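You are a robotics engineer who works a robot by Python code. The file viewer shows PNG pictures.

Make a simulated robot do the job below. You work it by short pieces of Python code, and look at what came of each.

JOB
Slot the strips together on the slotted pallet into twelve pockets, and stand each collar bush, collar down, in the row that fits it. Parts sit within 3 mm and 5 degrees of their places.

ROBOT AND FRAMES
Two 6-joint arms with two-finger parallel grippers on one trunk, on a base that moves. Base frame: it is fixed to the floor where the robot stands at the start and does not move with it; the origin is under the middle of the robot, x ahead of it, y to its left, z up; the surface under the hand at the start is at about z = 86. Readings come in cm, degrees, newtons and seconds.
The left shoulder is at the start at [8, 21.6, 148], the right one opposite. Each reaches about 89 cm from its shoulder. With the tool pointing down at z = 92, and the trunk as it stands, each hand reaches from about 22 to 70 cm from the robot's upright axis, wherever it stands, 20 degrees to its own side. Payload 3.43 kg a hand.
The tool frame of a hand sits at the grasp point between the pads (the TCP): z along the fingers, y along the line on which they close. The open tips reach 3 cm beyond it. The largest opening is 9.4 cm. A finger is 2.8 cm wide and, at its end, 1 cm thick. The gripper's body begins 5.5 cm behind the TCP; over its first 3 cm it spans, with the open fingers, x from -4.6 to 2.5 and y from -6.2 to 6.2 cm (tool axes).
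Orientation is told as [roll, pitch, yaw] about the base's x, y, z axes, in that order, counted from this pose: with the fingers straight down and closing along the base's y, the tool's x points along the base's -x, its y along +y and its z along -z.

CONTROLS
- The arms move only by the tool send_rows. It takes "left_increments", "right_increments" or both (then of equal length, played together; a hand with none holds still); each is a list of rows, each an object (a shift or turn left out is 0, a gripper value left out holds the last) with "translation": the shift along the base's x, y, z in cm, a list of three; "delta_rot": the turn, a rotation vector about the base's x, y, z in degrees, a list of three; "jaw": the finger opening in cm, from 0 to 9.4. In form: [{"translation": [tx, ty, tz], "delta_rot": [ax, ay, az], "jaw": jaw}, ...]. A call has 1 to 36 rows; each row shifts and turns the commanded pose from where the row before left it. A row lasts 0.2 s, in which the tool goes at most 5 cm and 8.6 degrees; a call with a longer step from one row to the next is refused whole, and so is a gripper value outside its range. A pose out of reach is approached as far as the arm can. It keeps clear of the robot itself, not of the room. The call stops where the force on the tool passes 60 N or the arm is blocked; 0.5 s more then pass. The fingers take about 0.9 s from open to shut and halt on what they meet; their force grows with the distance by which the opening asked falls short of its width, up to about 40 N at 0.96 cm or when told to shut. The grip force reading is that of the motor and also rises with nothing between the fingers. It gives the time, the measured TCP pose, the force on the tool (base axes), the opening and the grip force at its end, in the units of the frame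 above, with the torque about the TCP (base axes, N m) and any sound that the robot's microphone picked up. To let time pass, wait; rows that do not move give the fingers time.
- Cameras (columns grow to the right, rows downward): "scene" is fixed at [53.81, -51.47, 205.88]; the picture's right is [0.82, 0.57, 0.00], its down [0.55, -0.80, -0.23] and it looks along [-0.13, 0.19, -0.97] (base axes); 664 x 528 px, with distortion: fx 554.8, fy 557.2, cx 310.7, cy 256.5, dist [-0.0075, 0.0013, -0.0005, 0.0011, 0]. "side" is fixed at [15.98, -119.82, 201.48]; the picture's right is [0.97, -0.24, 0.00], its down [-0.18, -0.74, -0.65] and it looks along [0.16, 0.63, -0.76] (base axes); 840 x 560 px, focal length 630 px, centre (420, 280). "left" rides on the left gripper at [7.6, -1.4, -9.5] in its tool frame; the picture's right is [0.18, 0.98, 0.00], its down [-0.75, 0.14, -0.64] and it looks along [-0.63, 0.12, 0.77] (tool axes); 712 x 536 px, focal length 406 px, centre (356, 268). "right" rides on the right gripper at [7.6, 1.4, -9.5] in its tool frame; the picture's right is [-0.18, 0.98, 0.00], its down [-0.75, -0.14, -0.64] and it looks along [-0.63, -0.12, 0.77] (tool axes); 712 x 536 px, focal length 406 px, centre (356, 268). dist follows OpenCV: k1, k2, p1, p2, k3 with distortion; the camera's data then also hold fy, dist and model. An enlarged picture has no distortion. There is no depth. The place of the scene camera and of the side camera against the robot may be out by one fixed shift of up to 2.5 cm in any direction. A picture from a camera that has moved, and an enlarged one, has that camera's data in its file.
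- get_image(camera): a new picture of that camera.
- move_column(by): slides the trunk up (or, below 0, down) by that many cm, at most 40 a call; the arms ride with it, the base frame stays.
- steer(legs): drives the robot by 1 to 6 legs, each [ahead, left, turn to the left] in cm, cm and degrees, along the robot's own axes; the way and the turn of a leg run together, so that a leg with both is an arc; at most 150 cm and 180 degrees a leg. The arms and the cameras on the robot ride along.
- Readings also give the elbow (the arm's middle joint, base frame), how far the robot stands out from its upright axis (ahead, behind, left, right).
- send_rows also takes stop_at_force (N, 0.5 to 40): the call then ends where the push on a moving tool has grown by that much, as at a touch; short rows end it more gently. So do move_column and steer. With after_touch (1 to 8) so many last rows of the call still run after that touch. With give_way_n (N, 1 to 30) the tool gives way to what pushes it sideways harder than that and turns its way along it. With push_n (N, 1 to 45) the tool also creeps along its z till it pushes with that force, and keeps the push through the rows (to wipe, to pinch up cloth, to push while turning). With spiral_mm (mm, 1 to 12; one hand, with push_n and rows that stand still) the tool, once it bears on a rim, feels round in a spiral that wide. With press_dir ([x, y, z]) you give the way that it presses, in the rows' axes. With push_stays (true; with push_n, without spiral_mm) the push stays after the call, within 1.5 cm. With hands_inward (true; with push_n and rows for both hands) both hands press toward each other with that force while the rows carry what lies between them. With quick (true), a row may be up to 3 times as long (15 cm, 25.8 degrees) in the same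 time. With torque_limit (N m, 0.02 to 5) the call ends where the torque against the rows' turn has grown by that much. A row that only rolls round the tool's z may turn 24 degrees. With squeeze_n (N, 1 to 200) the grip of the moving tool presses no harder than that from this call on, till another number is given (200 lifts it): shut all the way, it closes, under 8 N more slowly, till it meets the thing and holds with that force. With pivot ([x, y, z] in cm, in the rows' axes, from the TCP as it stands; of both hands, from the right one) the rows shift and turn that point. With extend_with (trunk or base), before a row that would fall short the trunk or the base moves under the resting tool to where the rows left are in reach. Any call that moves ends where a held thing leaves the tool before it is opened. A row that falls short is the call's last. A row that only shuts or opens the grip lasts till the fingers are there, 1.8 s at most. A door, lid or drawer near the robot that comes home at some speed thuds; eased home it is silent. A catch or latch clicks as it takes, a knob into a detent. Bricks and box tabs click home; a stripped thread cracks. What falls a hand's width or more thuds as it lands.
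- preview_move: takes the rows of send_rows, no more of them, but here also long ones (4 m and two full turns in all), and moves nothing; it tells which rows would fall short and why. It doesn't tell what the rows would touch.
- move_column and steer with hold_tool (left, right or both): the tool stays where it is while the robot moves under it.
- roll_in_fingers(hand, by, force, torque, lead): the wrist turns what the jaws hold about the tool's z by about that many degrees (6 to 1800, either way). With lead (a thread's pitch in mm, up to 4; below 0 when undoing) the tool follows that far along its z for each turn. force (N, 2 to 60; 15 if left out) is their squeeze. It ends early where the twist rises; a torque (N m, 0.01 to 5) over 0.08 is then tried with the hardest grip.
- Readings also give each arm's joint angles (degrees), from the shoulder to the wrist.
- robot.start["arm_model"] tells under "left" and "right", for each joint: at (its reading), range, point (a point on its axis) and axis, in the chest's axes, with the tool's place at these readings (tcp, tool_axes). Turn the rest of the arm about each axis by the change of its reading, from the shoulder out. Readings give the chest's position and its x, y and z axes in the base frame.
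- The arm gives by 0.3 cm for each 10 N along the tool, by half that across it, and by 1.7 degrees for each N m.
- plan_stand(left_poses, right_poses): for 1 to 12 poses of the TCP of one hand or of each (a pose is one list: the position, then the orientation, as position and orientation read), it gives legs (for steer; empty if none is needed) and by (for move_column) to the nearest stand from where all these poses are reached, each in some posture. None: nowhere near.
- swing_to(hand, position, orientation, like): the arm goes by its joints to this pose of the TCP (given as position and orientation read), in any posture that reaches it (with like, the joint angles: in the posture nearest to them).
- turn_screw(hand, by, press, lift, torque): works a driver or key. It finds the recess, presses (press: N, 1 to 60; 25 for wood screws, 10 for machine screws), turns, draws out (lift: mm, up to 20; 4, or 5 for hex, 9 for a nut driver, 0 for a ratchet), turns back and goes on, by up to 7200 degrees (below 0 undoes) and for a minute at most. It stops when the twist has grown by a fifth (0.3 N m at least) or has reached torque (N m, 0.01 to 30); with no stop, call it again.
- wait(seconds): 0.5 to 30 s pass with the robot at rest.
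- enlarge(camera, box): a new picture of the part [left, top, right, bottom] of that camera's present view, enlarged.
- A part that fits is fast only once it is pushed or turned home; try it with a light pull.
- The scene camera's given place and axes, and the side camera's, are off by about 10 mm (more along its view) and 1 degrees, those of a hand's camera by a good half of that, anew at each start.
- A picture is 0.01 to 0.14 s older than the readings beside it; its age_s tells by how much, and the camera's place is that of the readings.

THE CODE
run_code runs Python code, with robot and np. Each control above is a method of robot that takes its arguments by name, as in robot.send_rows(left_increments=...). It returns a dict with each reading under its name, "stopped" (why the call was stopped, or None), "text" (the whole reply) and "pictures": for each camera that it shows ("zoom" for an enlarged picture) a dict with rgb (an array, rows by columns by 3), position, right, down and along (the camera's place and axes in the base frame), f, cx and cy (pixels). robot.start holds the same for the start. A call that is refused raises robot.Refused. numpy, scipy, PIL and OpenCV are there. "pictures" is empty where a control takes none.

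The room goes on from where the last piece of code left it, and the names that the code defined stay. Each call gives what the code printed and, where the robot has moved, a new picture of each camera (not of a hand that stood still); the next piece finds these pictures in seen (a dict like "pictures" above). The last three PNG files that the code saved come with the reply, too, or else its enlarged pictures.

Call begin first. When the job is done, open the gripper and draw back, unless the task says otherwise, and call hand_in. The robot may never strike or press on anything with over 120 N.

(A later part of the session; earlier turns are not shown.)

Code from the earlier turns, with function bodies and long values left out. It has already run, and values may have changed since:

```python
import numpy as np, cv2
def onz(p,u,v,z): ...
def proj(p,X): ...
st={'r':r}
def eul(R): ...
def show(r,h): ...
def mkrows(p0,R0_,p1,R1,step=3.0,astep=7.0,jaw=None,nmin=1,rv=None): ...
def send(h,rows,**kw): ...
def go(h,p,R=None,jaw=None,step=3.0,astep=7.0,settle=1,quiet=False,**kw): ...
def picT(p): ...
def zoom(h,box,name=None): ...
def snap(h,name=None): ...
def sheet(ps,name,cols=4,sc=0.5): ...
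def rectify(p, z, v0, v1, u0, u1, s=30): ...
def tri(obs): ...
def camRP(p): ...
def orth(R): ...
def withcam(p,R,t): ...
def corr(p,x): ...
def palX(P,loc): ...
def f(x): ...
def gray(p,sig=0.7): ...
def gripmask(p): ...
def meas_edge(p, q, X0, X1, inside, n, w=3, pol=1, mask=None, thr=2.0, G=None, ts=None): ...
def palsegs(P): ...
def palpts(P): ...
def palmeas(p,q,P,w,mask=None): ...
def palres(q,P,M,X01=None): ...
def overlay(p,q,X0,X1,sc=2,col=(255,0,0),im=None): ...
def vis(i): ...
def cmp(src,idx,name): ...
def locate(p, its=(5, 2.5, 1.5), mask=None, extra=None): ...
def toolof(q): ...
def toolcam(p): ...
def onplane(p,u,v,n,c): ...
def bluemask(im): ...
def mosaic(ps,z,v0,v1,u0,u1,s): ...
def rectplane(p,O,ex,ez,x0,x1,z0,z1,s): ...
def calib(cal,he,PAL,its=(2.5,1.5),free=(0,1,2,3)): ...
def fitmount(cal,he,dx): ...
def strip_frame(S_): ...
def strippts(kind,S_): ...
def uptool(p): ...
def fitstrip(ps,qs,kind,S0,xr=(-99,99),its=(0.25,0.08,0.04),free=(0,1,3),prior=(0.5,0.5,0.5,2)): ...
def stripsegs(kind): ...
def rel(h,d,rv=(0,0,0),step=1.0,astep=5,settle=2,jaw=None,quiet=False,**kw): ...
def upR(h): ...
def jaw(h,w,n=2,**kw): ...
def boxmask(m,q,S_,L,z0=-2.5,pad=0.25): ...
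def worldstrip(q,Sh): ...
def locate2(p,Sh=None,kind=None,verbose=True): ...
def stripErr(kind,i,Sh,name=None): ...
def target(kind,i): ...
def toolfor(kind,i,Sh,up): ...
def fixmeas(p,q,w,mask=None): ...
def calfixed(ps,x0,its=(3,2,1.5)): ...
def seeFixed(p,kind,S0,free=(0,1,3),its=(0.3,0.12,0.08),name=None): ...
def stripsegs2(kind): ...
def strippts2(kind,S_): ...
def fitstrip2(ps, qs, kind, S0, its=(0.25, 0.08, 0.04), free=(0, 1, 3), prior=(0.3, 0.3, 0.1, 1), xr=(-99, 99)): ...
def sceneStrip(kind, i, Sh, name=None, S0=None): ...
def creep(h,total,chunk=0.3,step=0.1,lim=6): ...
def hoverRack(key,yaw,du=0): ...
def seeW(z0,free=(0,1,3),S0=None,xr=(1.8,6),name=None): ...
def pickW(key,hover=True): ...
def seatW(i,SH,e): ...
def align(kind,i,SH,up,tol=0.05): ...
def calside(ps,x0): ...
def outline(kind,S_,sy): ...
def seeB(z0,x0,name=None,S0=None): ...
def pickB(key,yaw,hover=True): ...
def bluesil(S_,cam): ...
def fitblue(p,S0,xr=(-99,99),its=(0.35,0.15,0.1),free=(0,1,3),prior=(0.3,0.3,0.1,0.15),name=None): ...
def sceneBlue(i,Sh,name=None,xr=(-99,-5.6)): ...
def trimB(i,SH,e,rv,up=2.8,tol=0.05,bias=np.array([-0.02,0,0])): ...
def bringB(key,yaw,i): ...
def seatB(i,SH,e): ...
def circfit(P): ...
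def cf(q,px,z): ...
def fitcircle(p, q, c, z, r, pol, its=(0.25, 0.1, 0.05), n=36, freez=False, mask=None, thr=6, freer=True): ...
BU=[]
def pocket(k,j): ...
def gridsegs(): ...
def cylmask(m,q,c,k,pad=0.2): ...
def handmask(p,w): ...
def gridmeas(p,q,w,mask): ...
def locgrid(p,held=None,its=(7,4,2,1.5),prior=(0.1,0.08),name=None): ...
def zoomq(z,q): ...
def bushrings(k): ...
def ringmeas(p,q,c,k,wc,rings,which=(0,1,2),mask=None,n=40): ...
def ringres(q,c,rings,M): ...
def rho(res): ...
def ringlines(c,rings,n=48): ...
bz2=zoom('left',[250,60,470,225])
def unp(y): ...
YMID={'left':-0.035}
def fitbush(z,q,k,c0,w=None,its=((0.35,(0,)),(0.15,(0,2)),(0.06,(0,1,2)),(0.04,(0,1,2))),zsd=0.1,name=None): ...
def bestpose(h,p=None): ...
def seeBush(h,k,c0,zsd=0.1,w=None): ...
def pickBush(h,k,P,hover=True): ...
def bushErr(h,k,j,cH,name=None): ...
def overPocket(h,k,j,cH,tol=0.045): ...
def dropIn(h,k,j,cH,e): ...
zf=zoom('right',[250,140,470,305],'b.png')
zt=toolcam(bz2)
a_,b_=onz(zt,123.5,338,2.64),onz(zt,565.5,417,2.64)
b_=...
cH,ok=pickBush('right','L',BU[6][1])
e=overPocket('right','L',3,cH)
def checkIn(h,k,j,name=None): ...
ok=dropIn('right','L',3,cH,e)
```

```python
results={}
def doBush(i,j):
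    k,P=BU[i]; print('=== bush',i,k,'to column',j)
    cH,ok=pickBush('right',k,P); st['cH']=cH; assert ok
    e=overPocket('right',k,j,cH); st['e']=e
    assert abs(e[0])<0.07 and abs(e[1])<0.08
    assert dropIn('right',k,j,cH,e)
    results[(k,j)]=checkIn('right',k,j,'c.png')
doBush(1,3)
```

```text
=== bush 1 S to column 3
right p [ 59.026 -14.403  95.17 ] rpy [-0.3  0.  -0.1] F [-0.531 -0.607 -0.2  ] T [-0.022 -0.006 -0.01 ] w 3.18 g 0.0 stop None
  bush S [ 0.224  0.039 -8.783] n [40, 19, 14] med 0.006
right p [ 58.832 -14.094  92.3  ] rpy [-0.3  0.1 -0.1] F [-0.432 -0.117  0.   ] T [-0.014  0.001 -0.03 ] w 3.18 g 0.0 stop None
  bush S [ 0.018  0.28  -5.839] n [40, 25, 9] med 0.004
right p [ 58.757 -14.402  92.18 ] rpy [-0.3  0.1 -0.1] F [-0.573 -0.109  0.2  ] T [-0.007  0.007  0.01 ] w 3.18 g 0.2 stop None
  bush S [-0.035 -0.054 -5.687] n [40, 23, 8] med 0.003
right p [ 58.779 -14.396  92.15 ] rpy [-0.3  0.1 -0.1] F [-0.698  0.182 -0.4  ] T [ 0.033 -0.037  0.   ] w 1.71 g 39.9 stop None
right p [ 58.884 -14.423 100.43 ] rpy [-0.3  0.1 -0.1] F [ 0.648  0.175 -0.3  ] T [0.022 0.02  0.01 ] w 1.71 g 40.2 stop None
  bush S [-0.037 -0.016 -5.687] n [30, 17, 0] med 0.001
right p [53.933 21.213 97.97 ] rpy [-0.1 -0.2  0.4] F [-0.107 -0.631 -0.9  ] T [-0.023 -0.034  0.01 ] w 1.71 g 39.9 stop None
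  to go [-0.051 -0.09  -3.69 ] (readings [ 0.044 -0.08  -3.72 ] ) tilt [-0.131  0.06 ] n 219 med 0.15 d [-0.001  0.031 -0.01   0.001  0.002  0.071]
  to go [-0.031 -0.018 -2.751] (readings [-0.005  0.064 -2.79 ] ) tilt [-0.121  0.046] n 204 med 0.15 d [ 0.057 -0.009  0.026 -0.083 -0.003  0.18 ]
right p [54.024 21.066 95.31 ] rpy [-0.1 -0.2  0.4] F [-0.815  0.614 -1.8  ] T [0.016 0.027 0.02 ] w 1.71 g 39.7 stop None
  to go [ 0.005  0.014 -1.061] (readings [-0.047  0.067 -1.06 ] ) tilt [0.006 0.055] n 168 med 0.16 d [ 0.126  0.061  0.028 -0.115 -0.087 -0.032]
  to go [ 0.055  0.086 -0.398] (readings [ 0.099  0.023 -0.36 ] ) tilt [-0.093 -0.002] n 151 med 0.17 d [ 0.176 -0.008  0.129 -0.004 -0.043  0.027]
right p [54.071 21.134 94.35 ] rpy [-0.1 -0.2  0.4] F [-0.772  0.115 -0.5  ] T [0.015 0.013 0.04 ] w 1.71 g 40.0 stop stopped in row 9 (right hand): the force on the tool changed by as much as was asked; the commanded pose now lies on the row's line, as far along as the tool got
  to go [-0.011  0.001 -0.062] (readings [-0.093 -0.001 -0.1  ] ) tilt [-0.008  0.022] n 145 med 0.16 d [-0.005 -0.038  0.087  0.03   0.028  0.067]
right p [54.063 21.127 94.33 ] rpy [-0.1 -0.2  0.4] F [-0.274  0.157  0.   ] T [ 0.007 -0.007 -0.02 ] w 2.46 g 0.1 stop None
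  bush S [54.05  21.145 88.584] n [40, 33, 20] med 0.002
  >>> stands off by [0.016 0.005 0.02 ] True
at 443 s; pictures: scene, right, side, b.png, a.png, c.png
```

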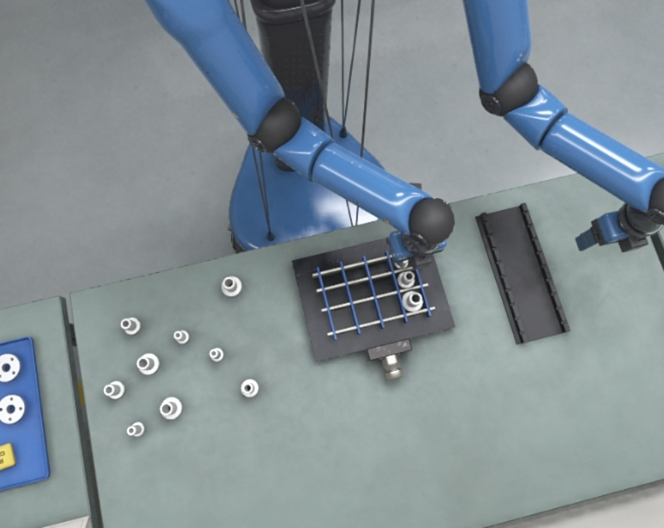

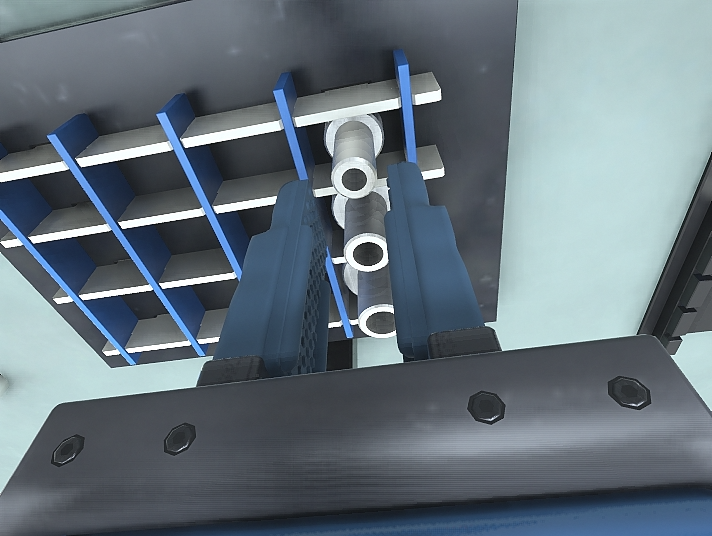

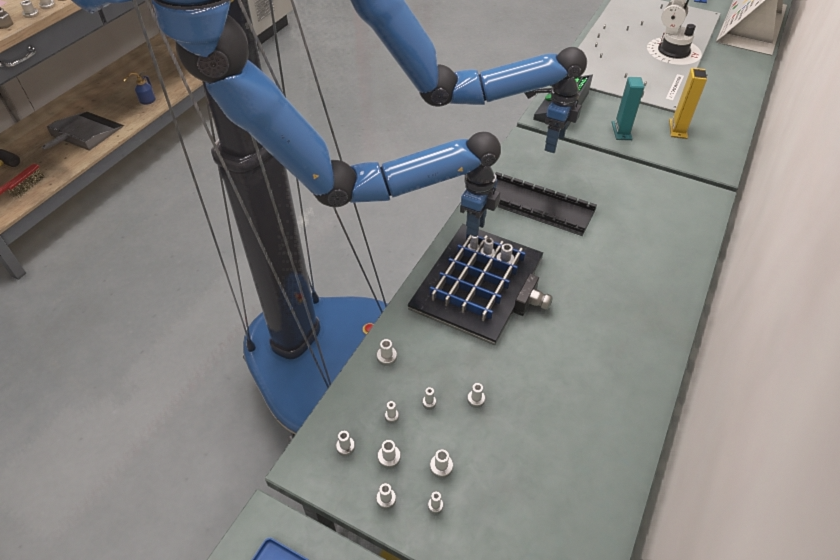

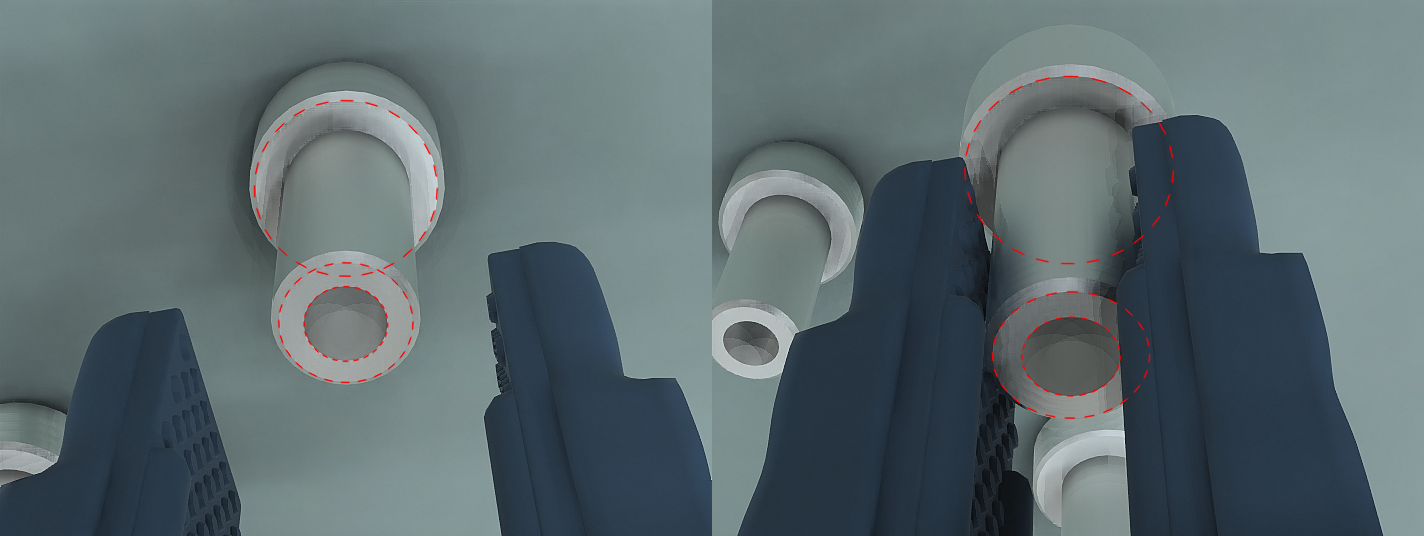

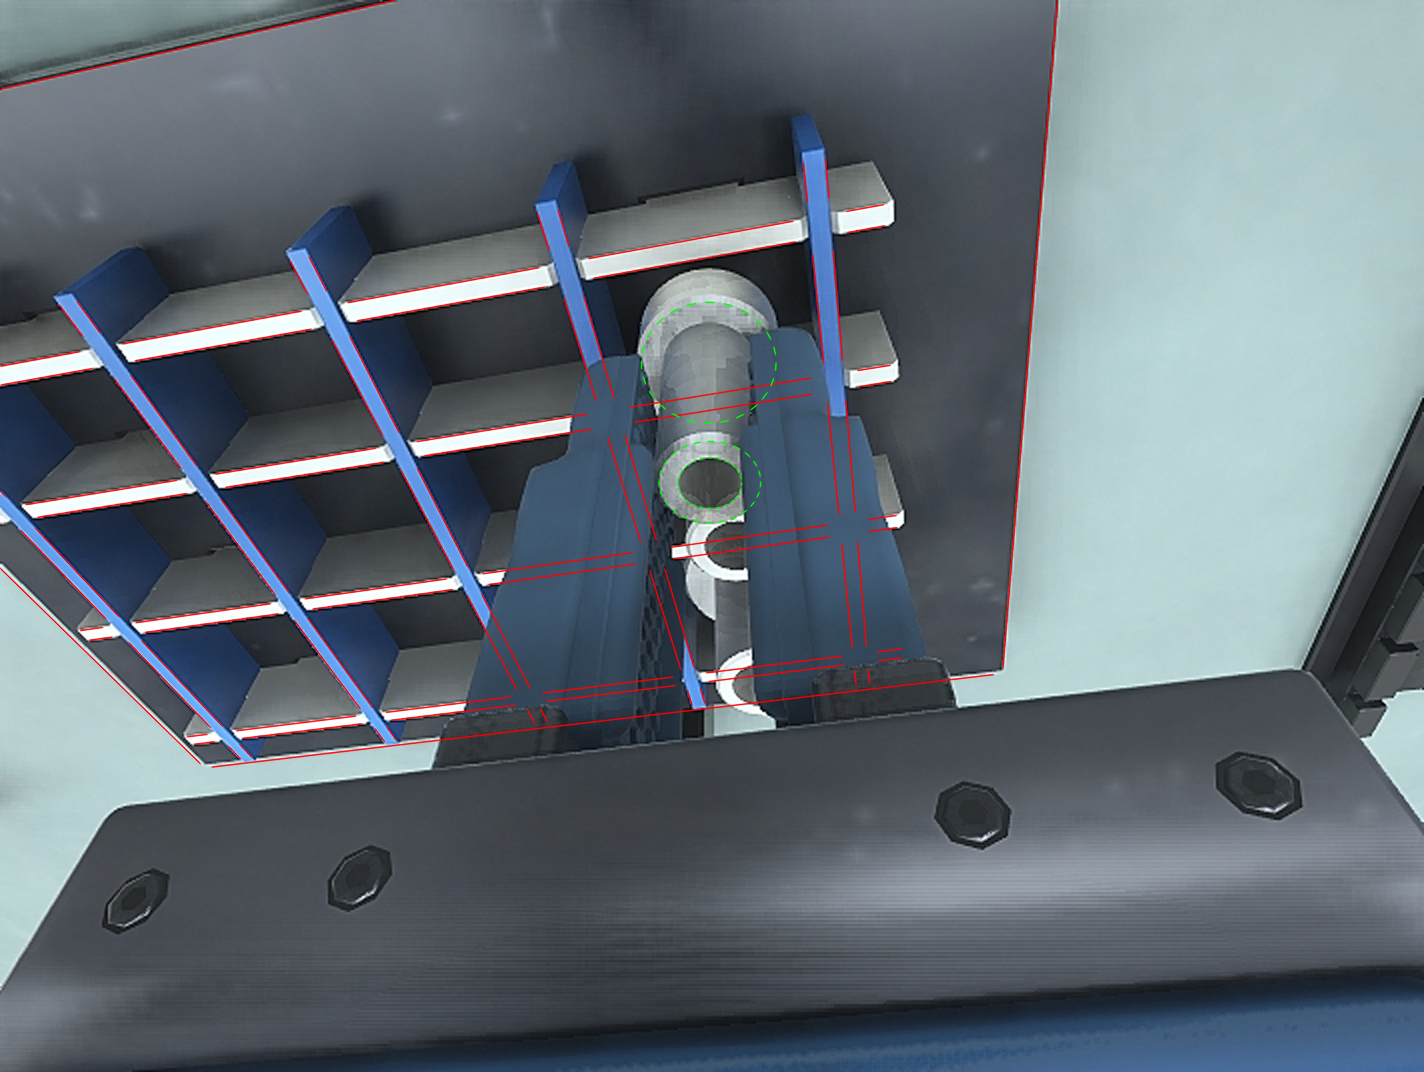

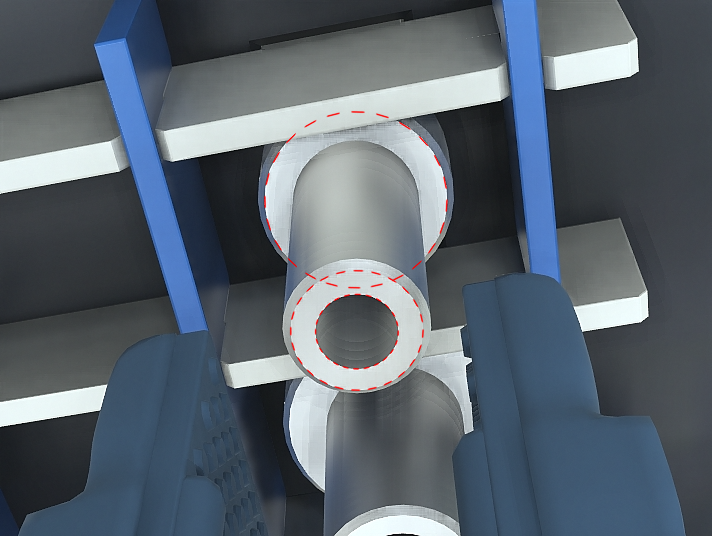

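```python
doBush(0,2)
doBush(7,2)
```

```text
=== bush 0 L to column 2
right p [ 50.002 -15.037  95.21 ] rpy [-0.1 -0.1  0. ] F [-1.03   0.555  0.4  ] T [-0.016 -0.027 -0.03 ] w 3.99 g 0.0 stop None
  bush L [ 0.015  0.205 -8.814] n [29, 20, 22] med 0.003
right p [ 49.955 -15.24   92.11 ] rpy [-0.1 -0.1  0. ] F [0.157 0.274 0.   ] T [-0.021  0.008  0.02 ] w 3.99 g 0.0 stop None
  bush L [-0.031  0.068 -5.723] n [26, 22, 11] med 0.002
right p [ 49.975 -15.248  92.09 ] rpy [-0.1 -0.1  0. ] F [ 0.623 -0.248  0.2  ] T [ 0.028 -0.002 -0.02 ] w 2.48 g 40.0 stop None
right p [ 49.98  -15.163 100.38 ] rpy [-0.1 -0.1  0. ] F [-0.44  -0.258 -2.4  ] T [ 0.013 -0.015  0.02 ] w 2.48 g 40.0 stop None
  bush L [-0.031 -0.021 -5.719] n [31, 18, 6] med 0.001
right p [62.552 16.154 98.01 ] rpy [0.3 0.  0.5] F [-0.117  0.432 -3.3  ] T [0.022 0.02  0.02 ] w 2.48 g 39.9 stop None
  to go [-0.109 -0.177 -3.704] (readings [-0.114 -0.006 -3.727] ) tilt [ 0.009 -0.348] n 159 med 0.15 d [-0.033  0.139  0.063 -0.127  0.    -0.031]
  to go [-0.063  0.063 -2.848] (readings [-0.159  0.181 -2.847] ) tilt [-0.042 -0.399] n 159 med 0.13 d [-0.051  0.069  0.053  0.001 -0.036  0.073]
  to go [ 0.002  0.031 -2.829] (readings [ 0.05   0.127 -2.837] ) tilt [-0.006 -0.394] n 158 med 0.12 d [-0.034  0.104  0.123  0.018 -0.021 -0.026]
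right p [62.413 15.95  95.4  ] rpy [0.3 0.  0.5] F [-0.174 -0.557 -2.8  ] T [-0.007 -0.007 -0.02 ] w 2.48 g 39.4 stop None
  to go [ 0.01   0.06  -1.086] (readings [ 0.026  0.199 -1.117] ) tilt [-0.049 -0.418] n 141 med 0.18 d [-0.061  0.174  0.067  0.053  0.017  0.018]
  to go [ 0.105 -0.004 -0.405] (readings [ 0.21   0.082 -0.417] ) tilt [-0.021 -0.407] n 135 med 0.18 d [ 0.016  0.132  0.109 -0.005 -0.143 -0.057]
right p [62.492 16.101 94.29 ] rpy [0.3 0.  0.5] F [ 0.208 -0.083 -2.2  ] T [-0.007  0.007  0.02 ] w 2.48 g 40.3 stop stopped in row 8 (right hand): the force on the tool changed by as much as was asked; the commanded pose now lies on the row's line, as far along as the tool got
  to go [-0.062 -0.056 -0.071] (readings [-0.054  0.048 -0.007] ) tilt [-0.022 -0.408] n 134 med 0.19 d [-0.042  0.182  0.101 -0.013  0.054  0.076]
right p [62.366 16.002 94.29 ] rpy [0.3 0.  0.5] F [0.174 0.557 0.4  ] T [-0.007  0.007  0.02 ] w 3.3 g 0.0 stop None
  bush L [62.483 16.203 88.605] n [40, 35, 23] med 0.003
  >>> stands off by [0.014 0.004 0.041] True
=== bush 7 M to column 2
right p [ 71.909 -15.769  95.29 ] rpy [0.  0.1 0. ] F [ 1.138  0.076 -1.1  ] T [-0.03  -0.027  0.   ] w 3.57 g 0.0 stop None
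  bush M [ 0.223  0.136 -8.903] n [35, 17, 25] med 0.007
right p [ 71.645 -15.804  92.04 ] rpy [0.  0.1 0. ] F [0.448 0.399 0.2  ] T [-0.007  0.007 -0.03 ] w 3.57 g 0.2 stop None
  bush M [ 0.066  0.011 -5.676] n [38, 30, 16] med 0.002
right p [ 71.68  -15.813  92.   ] rpy [0.  0.1 0. ] F [ 0.772 -0.115  0.   ] T [ 0.028 -0.002 -0.01 ] w 2.1 g 39.8 stop None
right p [ 71.516 -15.839 100.41 ] rpy [-0.1  0.2 -0. ] F [-0.091 -0.349 -1.9  ] T [ 0.007  0.007 -0.02 ] w 2.1 g 40.3 stop None
  bush M [ 0.077 -0.016 -5.669] n [34, 18, 6] med 0.002
right p [57.89  16.126 98.09 ] rpy [0.2 0.1 0.4] F [ 0.432  0.117 -1.4  ] T [0.001 0.014 0.03 ] w 2.1 g 40.4 stop None
  to go [ 0.106 -0.061 -3.716] (readings [ 0.067  0.006 -3.857] ) tilt [ 0.032 -0.383] n 218 med 0.13 d [-0.049  0.007  0.024 -0.115  0.071  0.087]
  to go [ 0.019  0.075 -2.82 ] (readings [-0.019  0.238 -2.857] ) tilt [ 0.054 -0.38 ] n 211 med 0.15 d [-0.022  0.194  0.124 -0.04   0.096  0.036]
  to go [-0.012  0.062 -2.838] (readings [-0.056  0.219 -2.877] ) tilt [ 0.064 -0.367] n 209 med 0.15 d [-0.017  0.182  0.118 -0.035  0.1    0.039]
right p [57.993 15.95  95.39 ] rpy [0.2 0.1 0.4] F [-0.075 -0.067 -1.5  ] T [-0.007  0.007 -0.02 ] w 2.1 g 40.6 stop None
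  to go [-0.086  0.143 -1.123] (readings [-0.037  0.182 -1.157] ) tilt [ 0.049 -0.416] n 185 med 0.15 d [ 0.013  0.113  0.098 -0.035 -0.018  0.053]
  to go [ 0.104 -0.062 -0.439] (readings [ 0.198  0.07  -0.437] ) tilt [ 0.064 -0.429] n 182 med 0.17 d [0.01  0.221 0.068 0.067 0.076 0.057]
right p [58.055 16.045 94.28 ] rpy [0.2 0.1 0.4] F [ 0.365  0.191 -1.   ] T [-0.002 -0.042 -0.02 ] w 2.1 g 39.7 stop stopped in row 8 (right hand): the force on the tool changed by as much as was asked; the commanded pose now lies on the row's line, as far along as the tool got
  to go [-0.039 -0.027 -0.048] (readings [-0.099  0.087 -0.047] ) tilt [ 0.098 -0.432] n 183 med 0.16 d [ 0.054  0.075  0.152 -0.042 -0.051 -0.031]
right p [58.056 16.059 94.27 ] rpy [0.2 0.1 0.4] F [-0.2    0.224 -0.2  ] T [ 0.013 -0.015  0.04 ] w 2.9 g 0.1 stop None
  bush M [57.901 16.188 88.601] n [40, 23, 22] med 0.002
  >>> stands off by [0.031 0.022 0.037] True
at 499 s; pictures: scene, right, side, b.png, a.png, c.png
```

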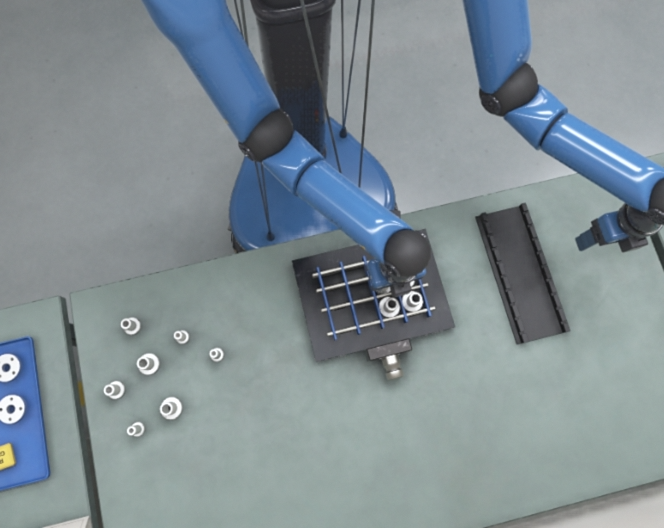

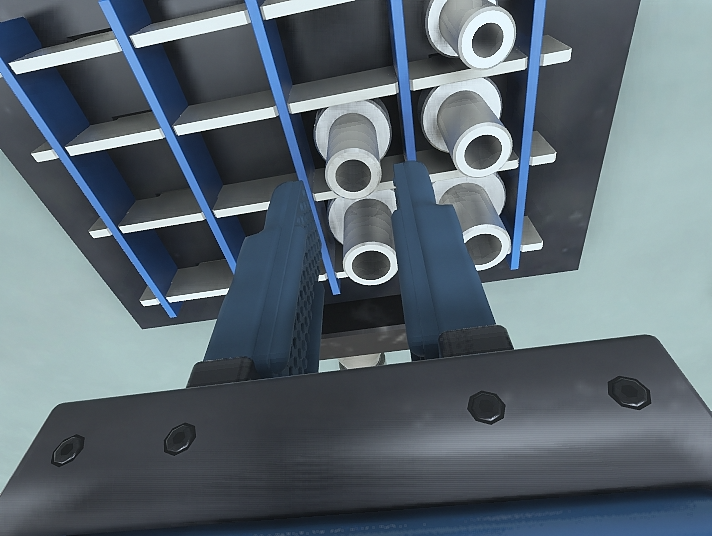

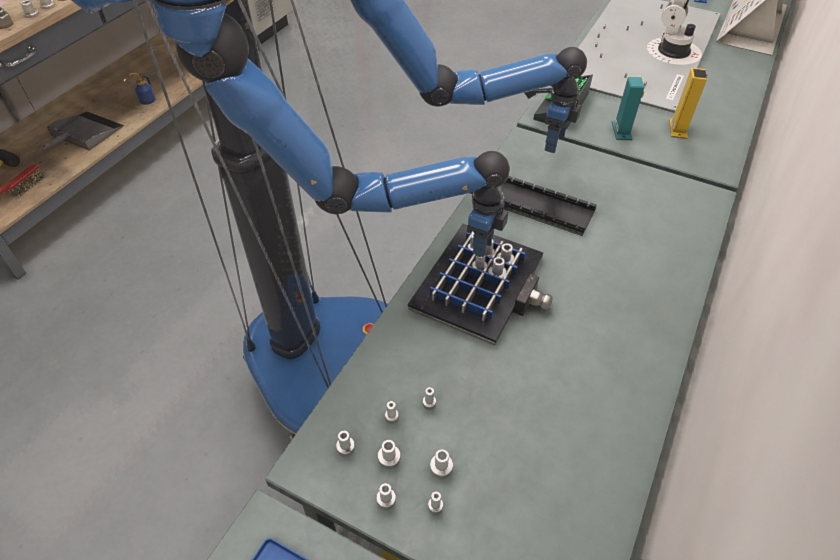

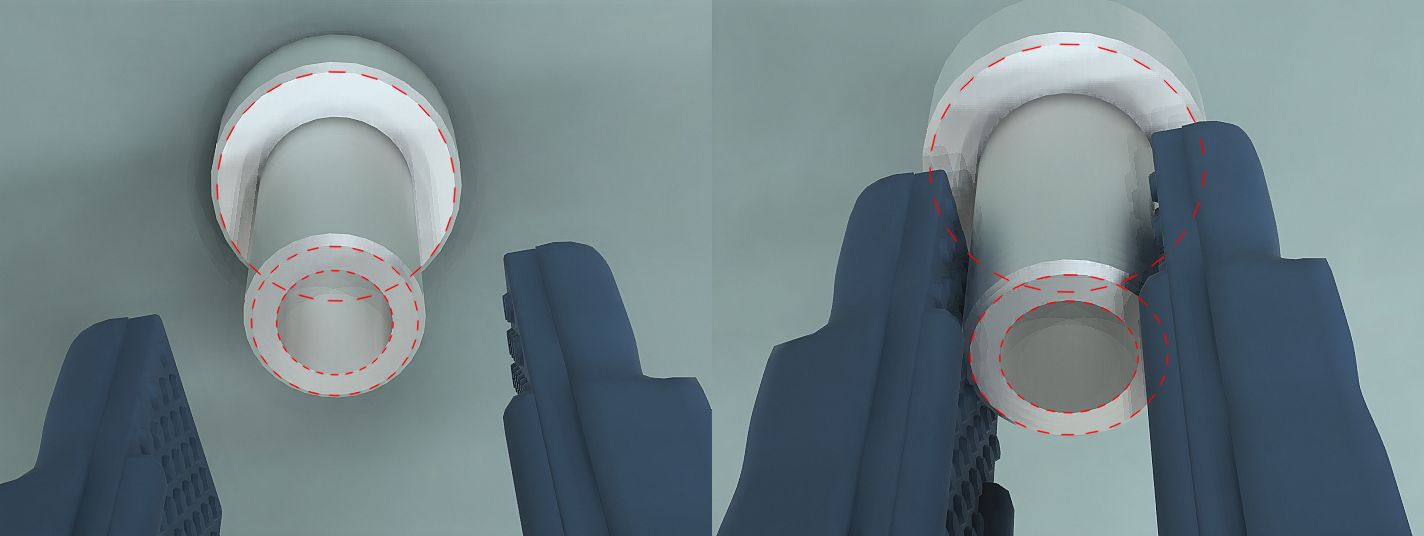

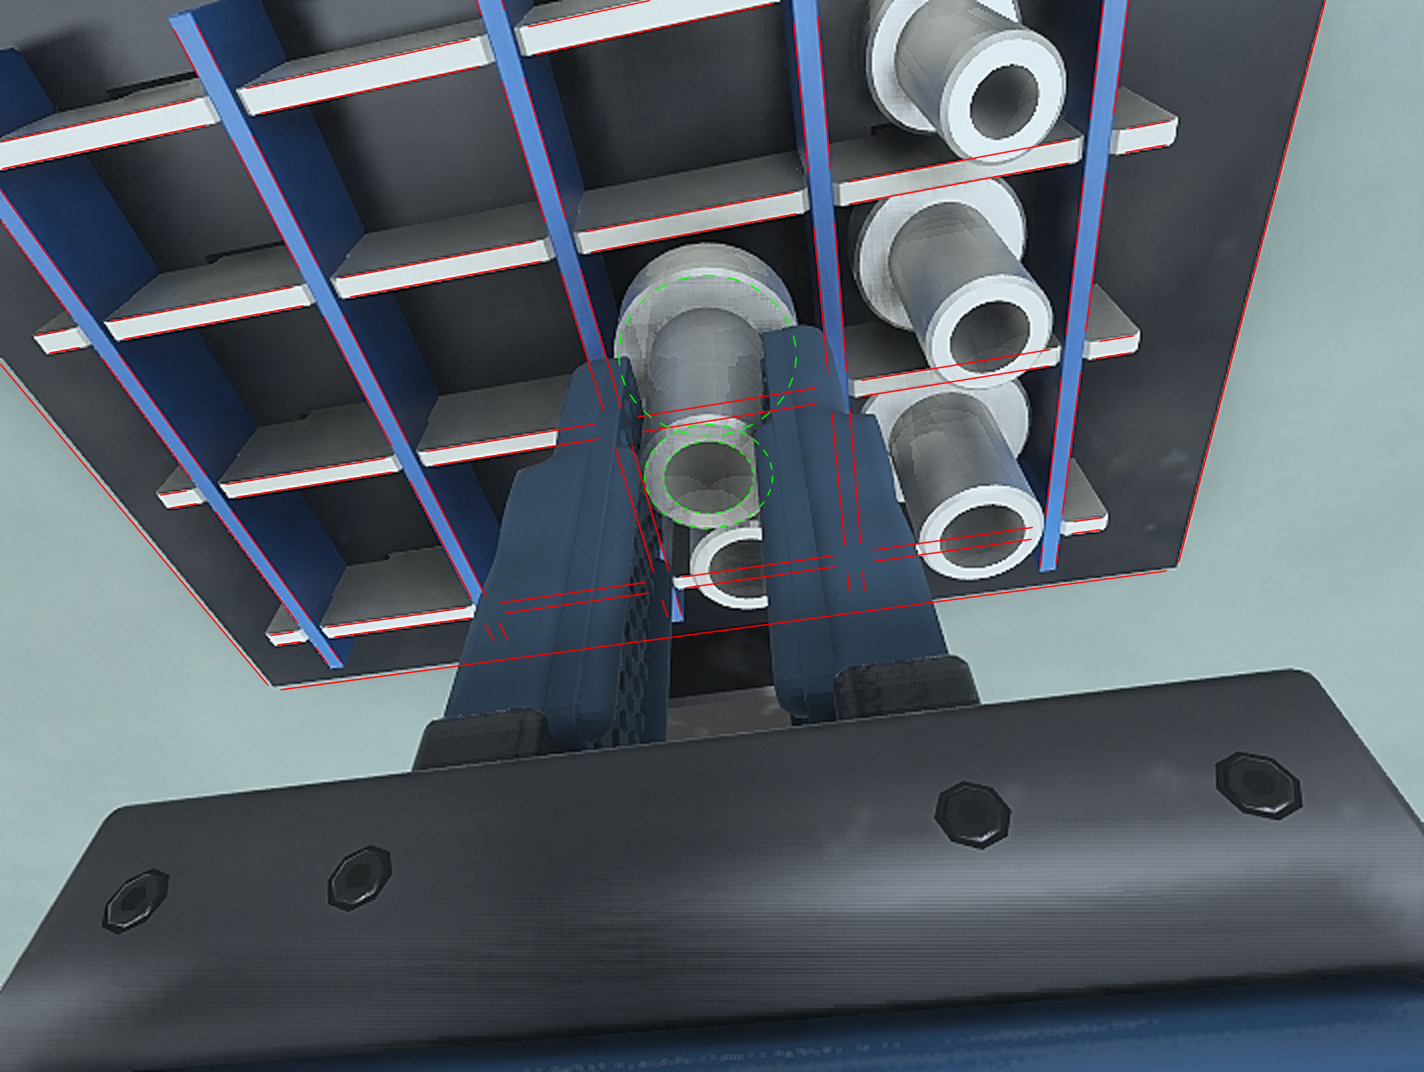

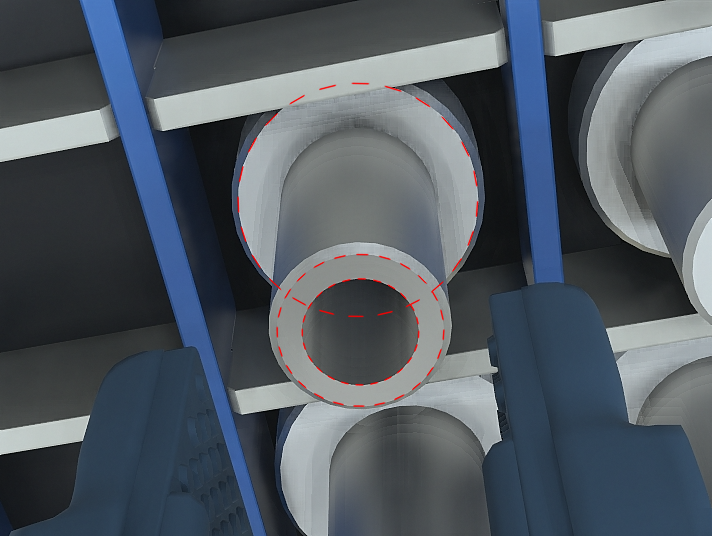

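```python
doBush(4,2)
doBush(5,1)
```

```text
=== bush 4 S to column 2
right p [ 63.727 -20.957  94.95 ] rpy [-0.1 -0.2 -0. ] F [ 0.373  0.333 -0.2  ] T [0. 0. 0.] w 3.21 g 0.1 stop None
  bush S [ 0.333  0.097 -8.491] n [40, 18, 20] med 0.004
right p [ 63.401 -20.952  92.17 ] rpy [-0.1 -0.2 -0. ] F [-0.682  0.464 -1.1  ] T [-0.019  0.037  0.   ] w 3.21 g 0.0 stop None
  bush S [ 0.024 -0.008 -5.617] n [40, 28, 4] med 0.001
right p [ 63.43  -20.954  92.14 ] rpy [-0.1 -0.2 -0. ] F [-0.018  0.922 -0.3  ] T [0. 0. 0.] w 1.67 g 40.1 stop None
right p [ 63.387 -20.831 100.27 ] rpy [-0.1 -0.1  0. ] F [-0.115 -0.772 -1.5  ] T [-0.022 -0.006  0.02 ] w 1.67 g 39.6 stop None
  bush S [ 0.028 -0.015 -5.616] n [29, 13, 1] med 0.001
right p [53.955 16.183 97.98 ] rpy [0.1 0.  0.2] F [-0.349  0.091 -0.8  ] T [0. 0. 0.] w 1.67 g 39.7 stop None
  to go [ 0.017 -0.127 -3.801] (readings [ 0.143 -0.068 -3.8  ] ) tilt [-0.068 -0.257] n 196 med 0.12 d [-0.045  0.042  0.129 -0.071 -0.04   0.051]
  to go [ 0.04  -0.023 -2.768] (readings [ 0.073  0.071 -2.73 ] ) tilt [-0.068 -0.261] n 186 med 0.12 d [ 0.004  0.055  0.132 -0.093 -0.081  0.099]
right p [53.998 15.953 95.39 ] rpy [0.1 0.  0.2] F [ 0.182  0.698 -1.   ] T [-0.042  0.002  0.04 ] w 1.67 g 40.4 stop None
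  to go [ 0.034  0.084 -1.214] (readings [ 0.099  0.162 -1.21 ] ) tilt [-0.03  -0.296] n 165 med 0.13 d [ 0.114  0.155  0.102  0.013  0.02  -0.013]
  to go [ 0.038 -0.123 -0.31 ] (readings [-0.008 -0.108 -0.31 ] ) tilt [-0.084 -0.277] n 149 med 0.15 d [ 0.126  0.11   0.077 -0.011 -0.117  0.004]
right p [54.229 16.025 94.17 ] rpy [0.1 0.  0.2] F [ 0.216  0.058 -0.7  ] T [-0.027  0.03   0.   ] w 1.67 g 39.6 stop stopped in row 8 (right hand): the force on the tool changed by as much as was asked; the commanded pose now lies on the row's line, as far along as the tool got
  to go [-0.063 -0.033 -0.035] (readings [-0.132  0.09   0.01 ] ) tilt [ 0.005 -0.258] n 147 med 0.15 d [ 0.049  0.151  0.119 -0.018  0.017  0.004]
right p [54.066 16.013 94.27 ] rpy [0.1 0.  0.2] F [0.291 0.125 0.   ] T [ 0.034 -0.023  0.   ] w 2.46 g 0.0 stop None
  bush S [54.016 16.203 88.591] n [40, 31, 18] med 0.002
  >>> stands off by [-0.054  0.063  0.028] True
=== bush 5 L to column 1
right p [ 62.148 -34.953  95.29 ] rpy [0.1 0.  0.2] F [-0.482  0.24  -0.5  ] T [-0.007 -0.007  0.04 ] w 3.97 g 0.0 stop None
  bush L [ 0.201  0.341 -8.844] n [40, 21, 28] med 0.002
right p [ 61.98  -35.036  92.25 ] rpy [0.1 0.  0.2] F [ 0.607 -0.531  0.8  ] T [ 0.028 -0.002 -0.01 ] w 3.97 g 0.0 stop None
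  bush L [ 0.026  0.199 -5.677] n [40, 27, 18] med 0.002
right p [ 61.941 -35.218  92.14 ] rpy [0.1 0.  0.2] F [0.432 0.117 0.4  ] T [-0.013  0.015 -0.04 ] w 3.97 g 0.2 stop None
  bush L [ 0.014 -0.006 -5.729] n [40, 27, 13] med 0.002
right p [ 61.962 -35.226  92.1  ] rpy [0.2 0.  0.2] F [-0.448 -0.399 -0.6  ] T [0.051 0.018 0.03 ] w 2.52 g 40.8 stop None
right p [ 61.991 -35.468 100.39 ] rpy [0.1 0.  0.2] F [ 0.964 -0.481 -2.9  ] T [-0.006  0.022 -0.04 ] w 2.52 g 39.4 stop None
  bush L [ 0.015 -0.02  -5.716] n [32, 24, 6] med 0.002
right p [62.364 11.058 98.06 ] rpy [0.1 0.  0.2] F [-0.2    0.224 -2.1  ] T [-0.022 -0.006  0.04 ] w 2.52 g 39.6 stop None
  to go [ 0.108 -0.006 -3.82 ] (readings [ 0.156  0.111 -3.781] ) tilt [-0.131 -0.074] n 121 med 0.18 d [ 0.03   0.113 -0.006 -0.002 -0.08  -0.081]
  to go [-0.082  0.036 -2.888] (readings [-0.095  0.182 -2.851] ) tilt [-0.017 -0.135] n 114 med 0.14 d [-0.038  0.073  0.042  0.058 -0.023  0.067]
  to go [-0.018 -0.002 -2.87 ] (readings [-0.026  0.101 -2.901] ) tilt [ 0.029 -0.138] n 114 med 0.14 d [-0.037 -0.003  0.091  0.009 -0.09   0.104]
right p [62.332 11.11  95.54 ] rpy [0.1 0.  0.2] F [-0.466  0.523 -2.7  ] T [ 0.016  0.027 -0.01 ] w 2.52 g 39.6 stop None
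  to go [ 0.055 -0.007 -1.23 ] (readings [ 0.188  0.059 -1.261] ) tilt [-0.045 -0.092] n 100 med 0.15 d [-0.144 -0.001  0.083  0.029  0.056 -0.02 ]
  to go [ 0.009 -0.049 -0.353] (readings [ 0.221  0.128 -0.341] ) tilt [-0.099 -0.064] n 93 med 0.21 d [-0.054 -0.136  0.017 -0.032 -0.054  0.023]
right p [62.531 11.247 94.32 ] rpy [0.1 0.1 0.2] F [ 0.117 -0.432 -1.7  ] T [0.009 0.035 0.01 ] w 2.52 g 39.6 stop stopped in row 8 (right hand): the force on the tool changed by as much as was asked; the commanded pose now lies on the row's line, as far along as the tool got
  to go [-0.013 -0.108 -0.045] (readings [-0.001 -0.078 -0.041] ) tilt [-0.015 -0.064] n 93 med 0.22 d [-0.041 -0.044 -0.021  0.103 -0.018 -0.001]
right p [62.539 11.254 94.29 ] rpy [0.1 0.  0.2] F [-0.149 -0.133 -0.3  ] T [0.001 0.014 0.   ] w 3.31 g 0.1 stop None
  bush L [62.515 11.309 88.605] n [40, 32, 22] med 0.001
  >>> stands off by [0.01  0.11  0.042] True
at 557 s; pictures: scene, right, side, b.png, a.png, c.png
```

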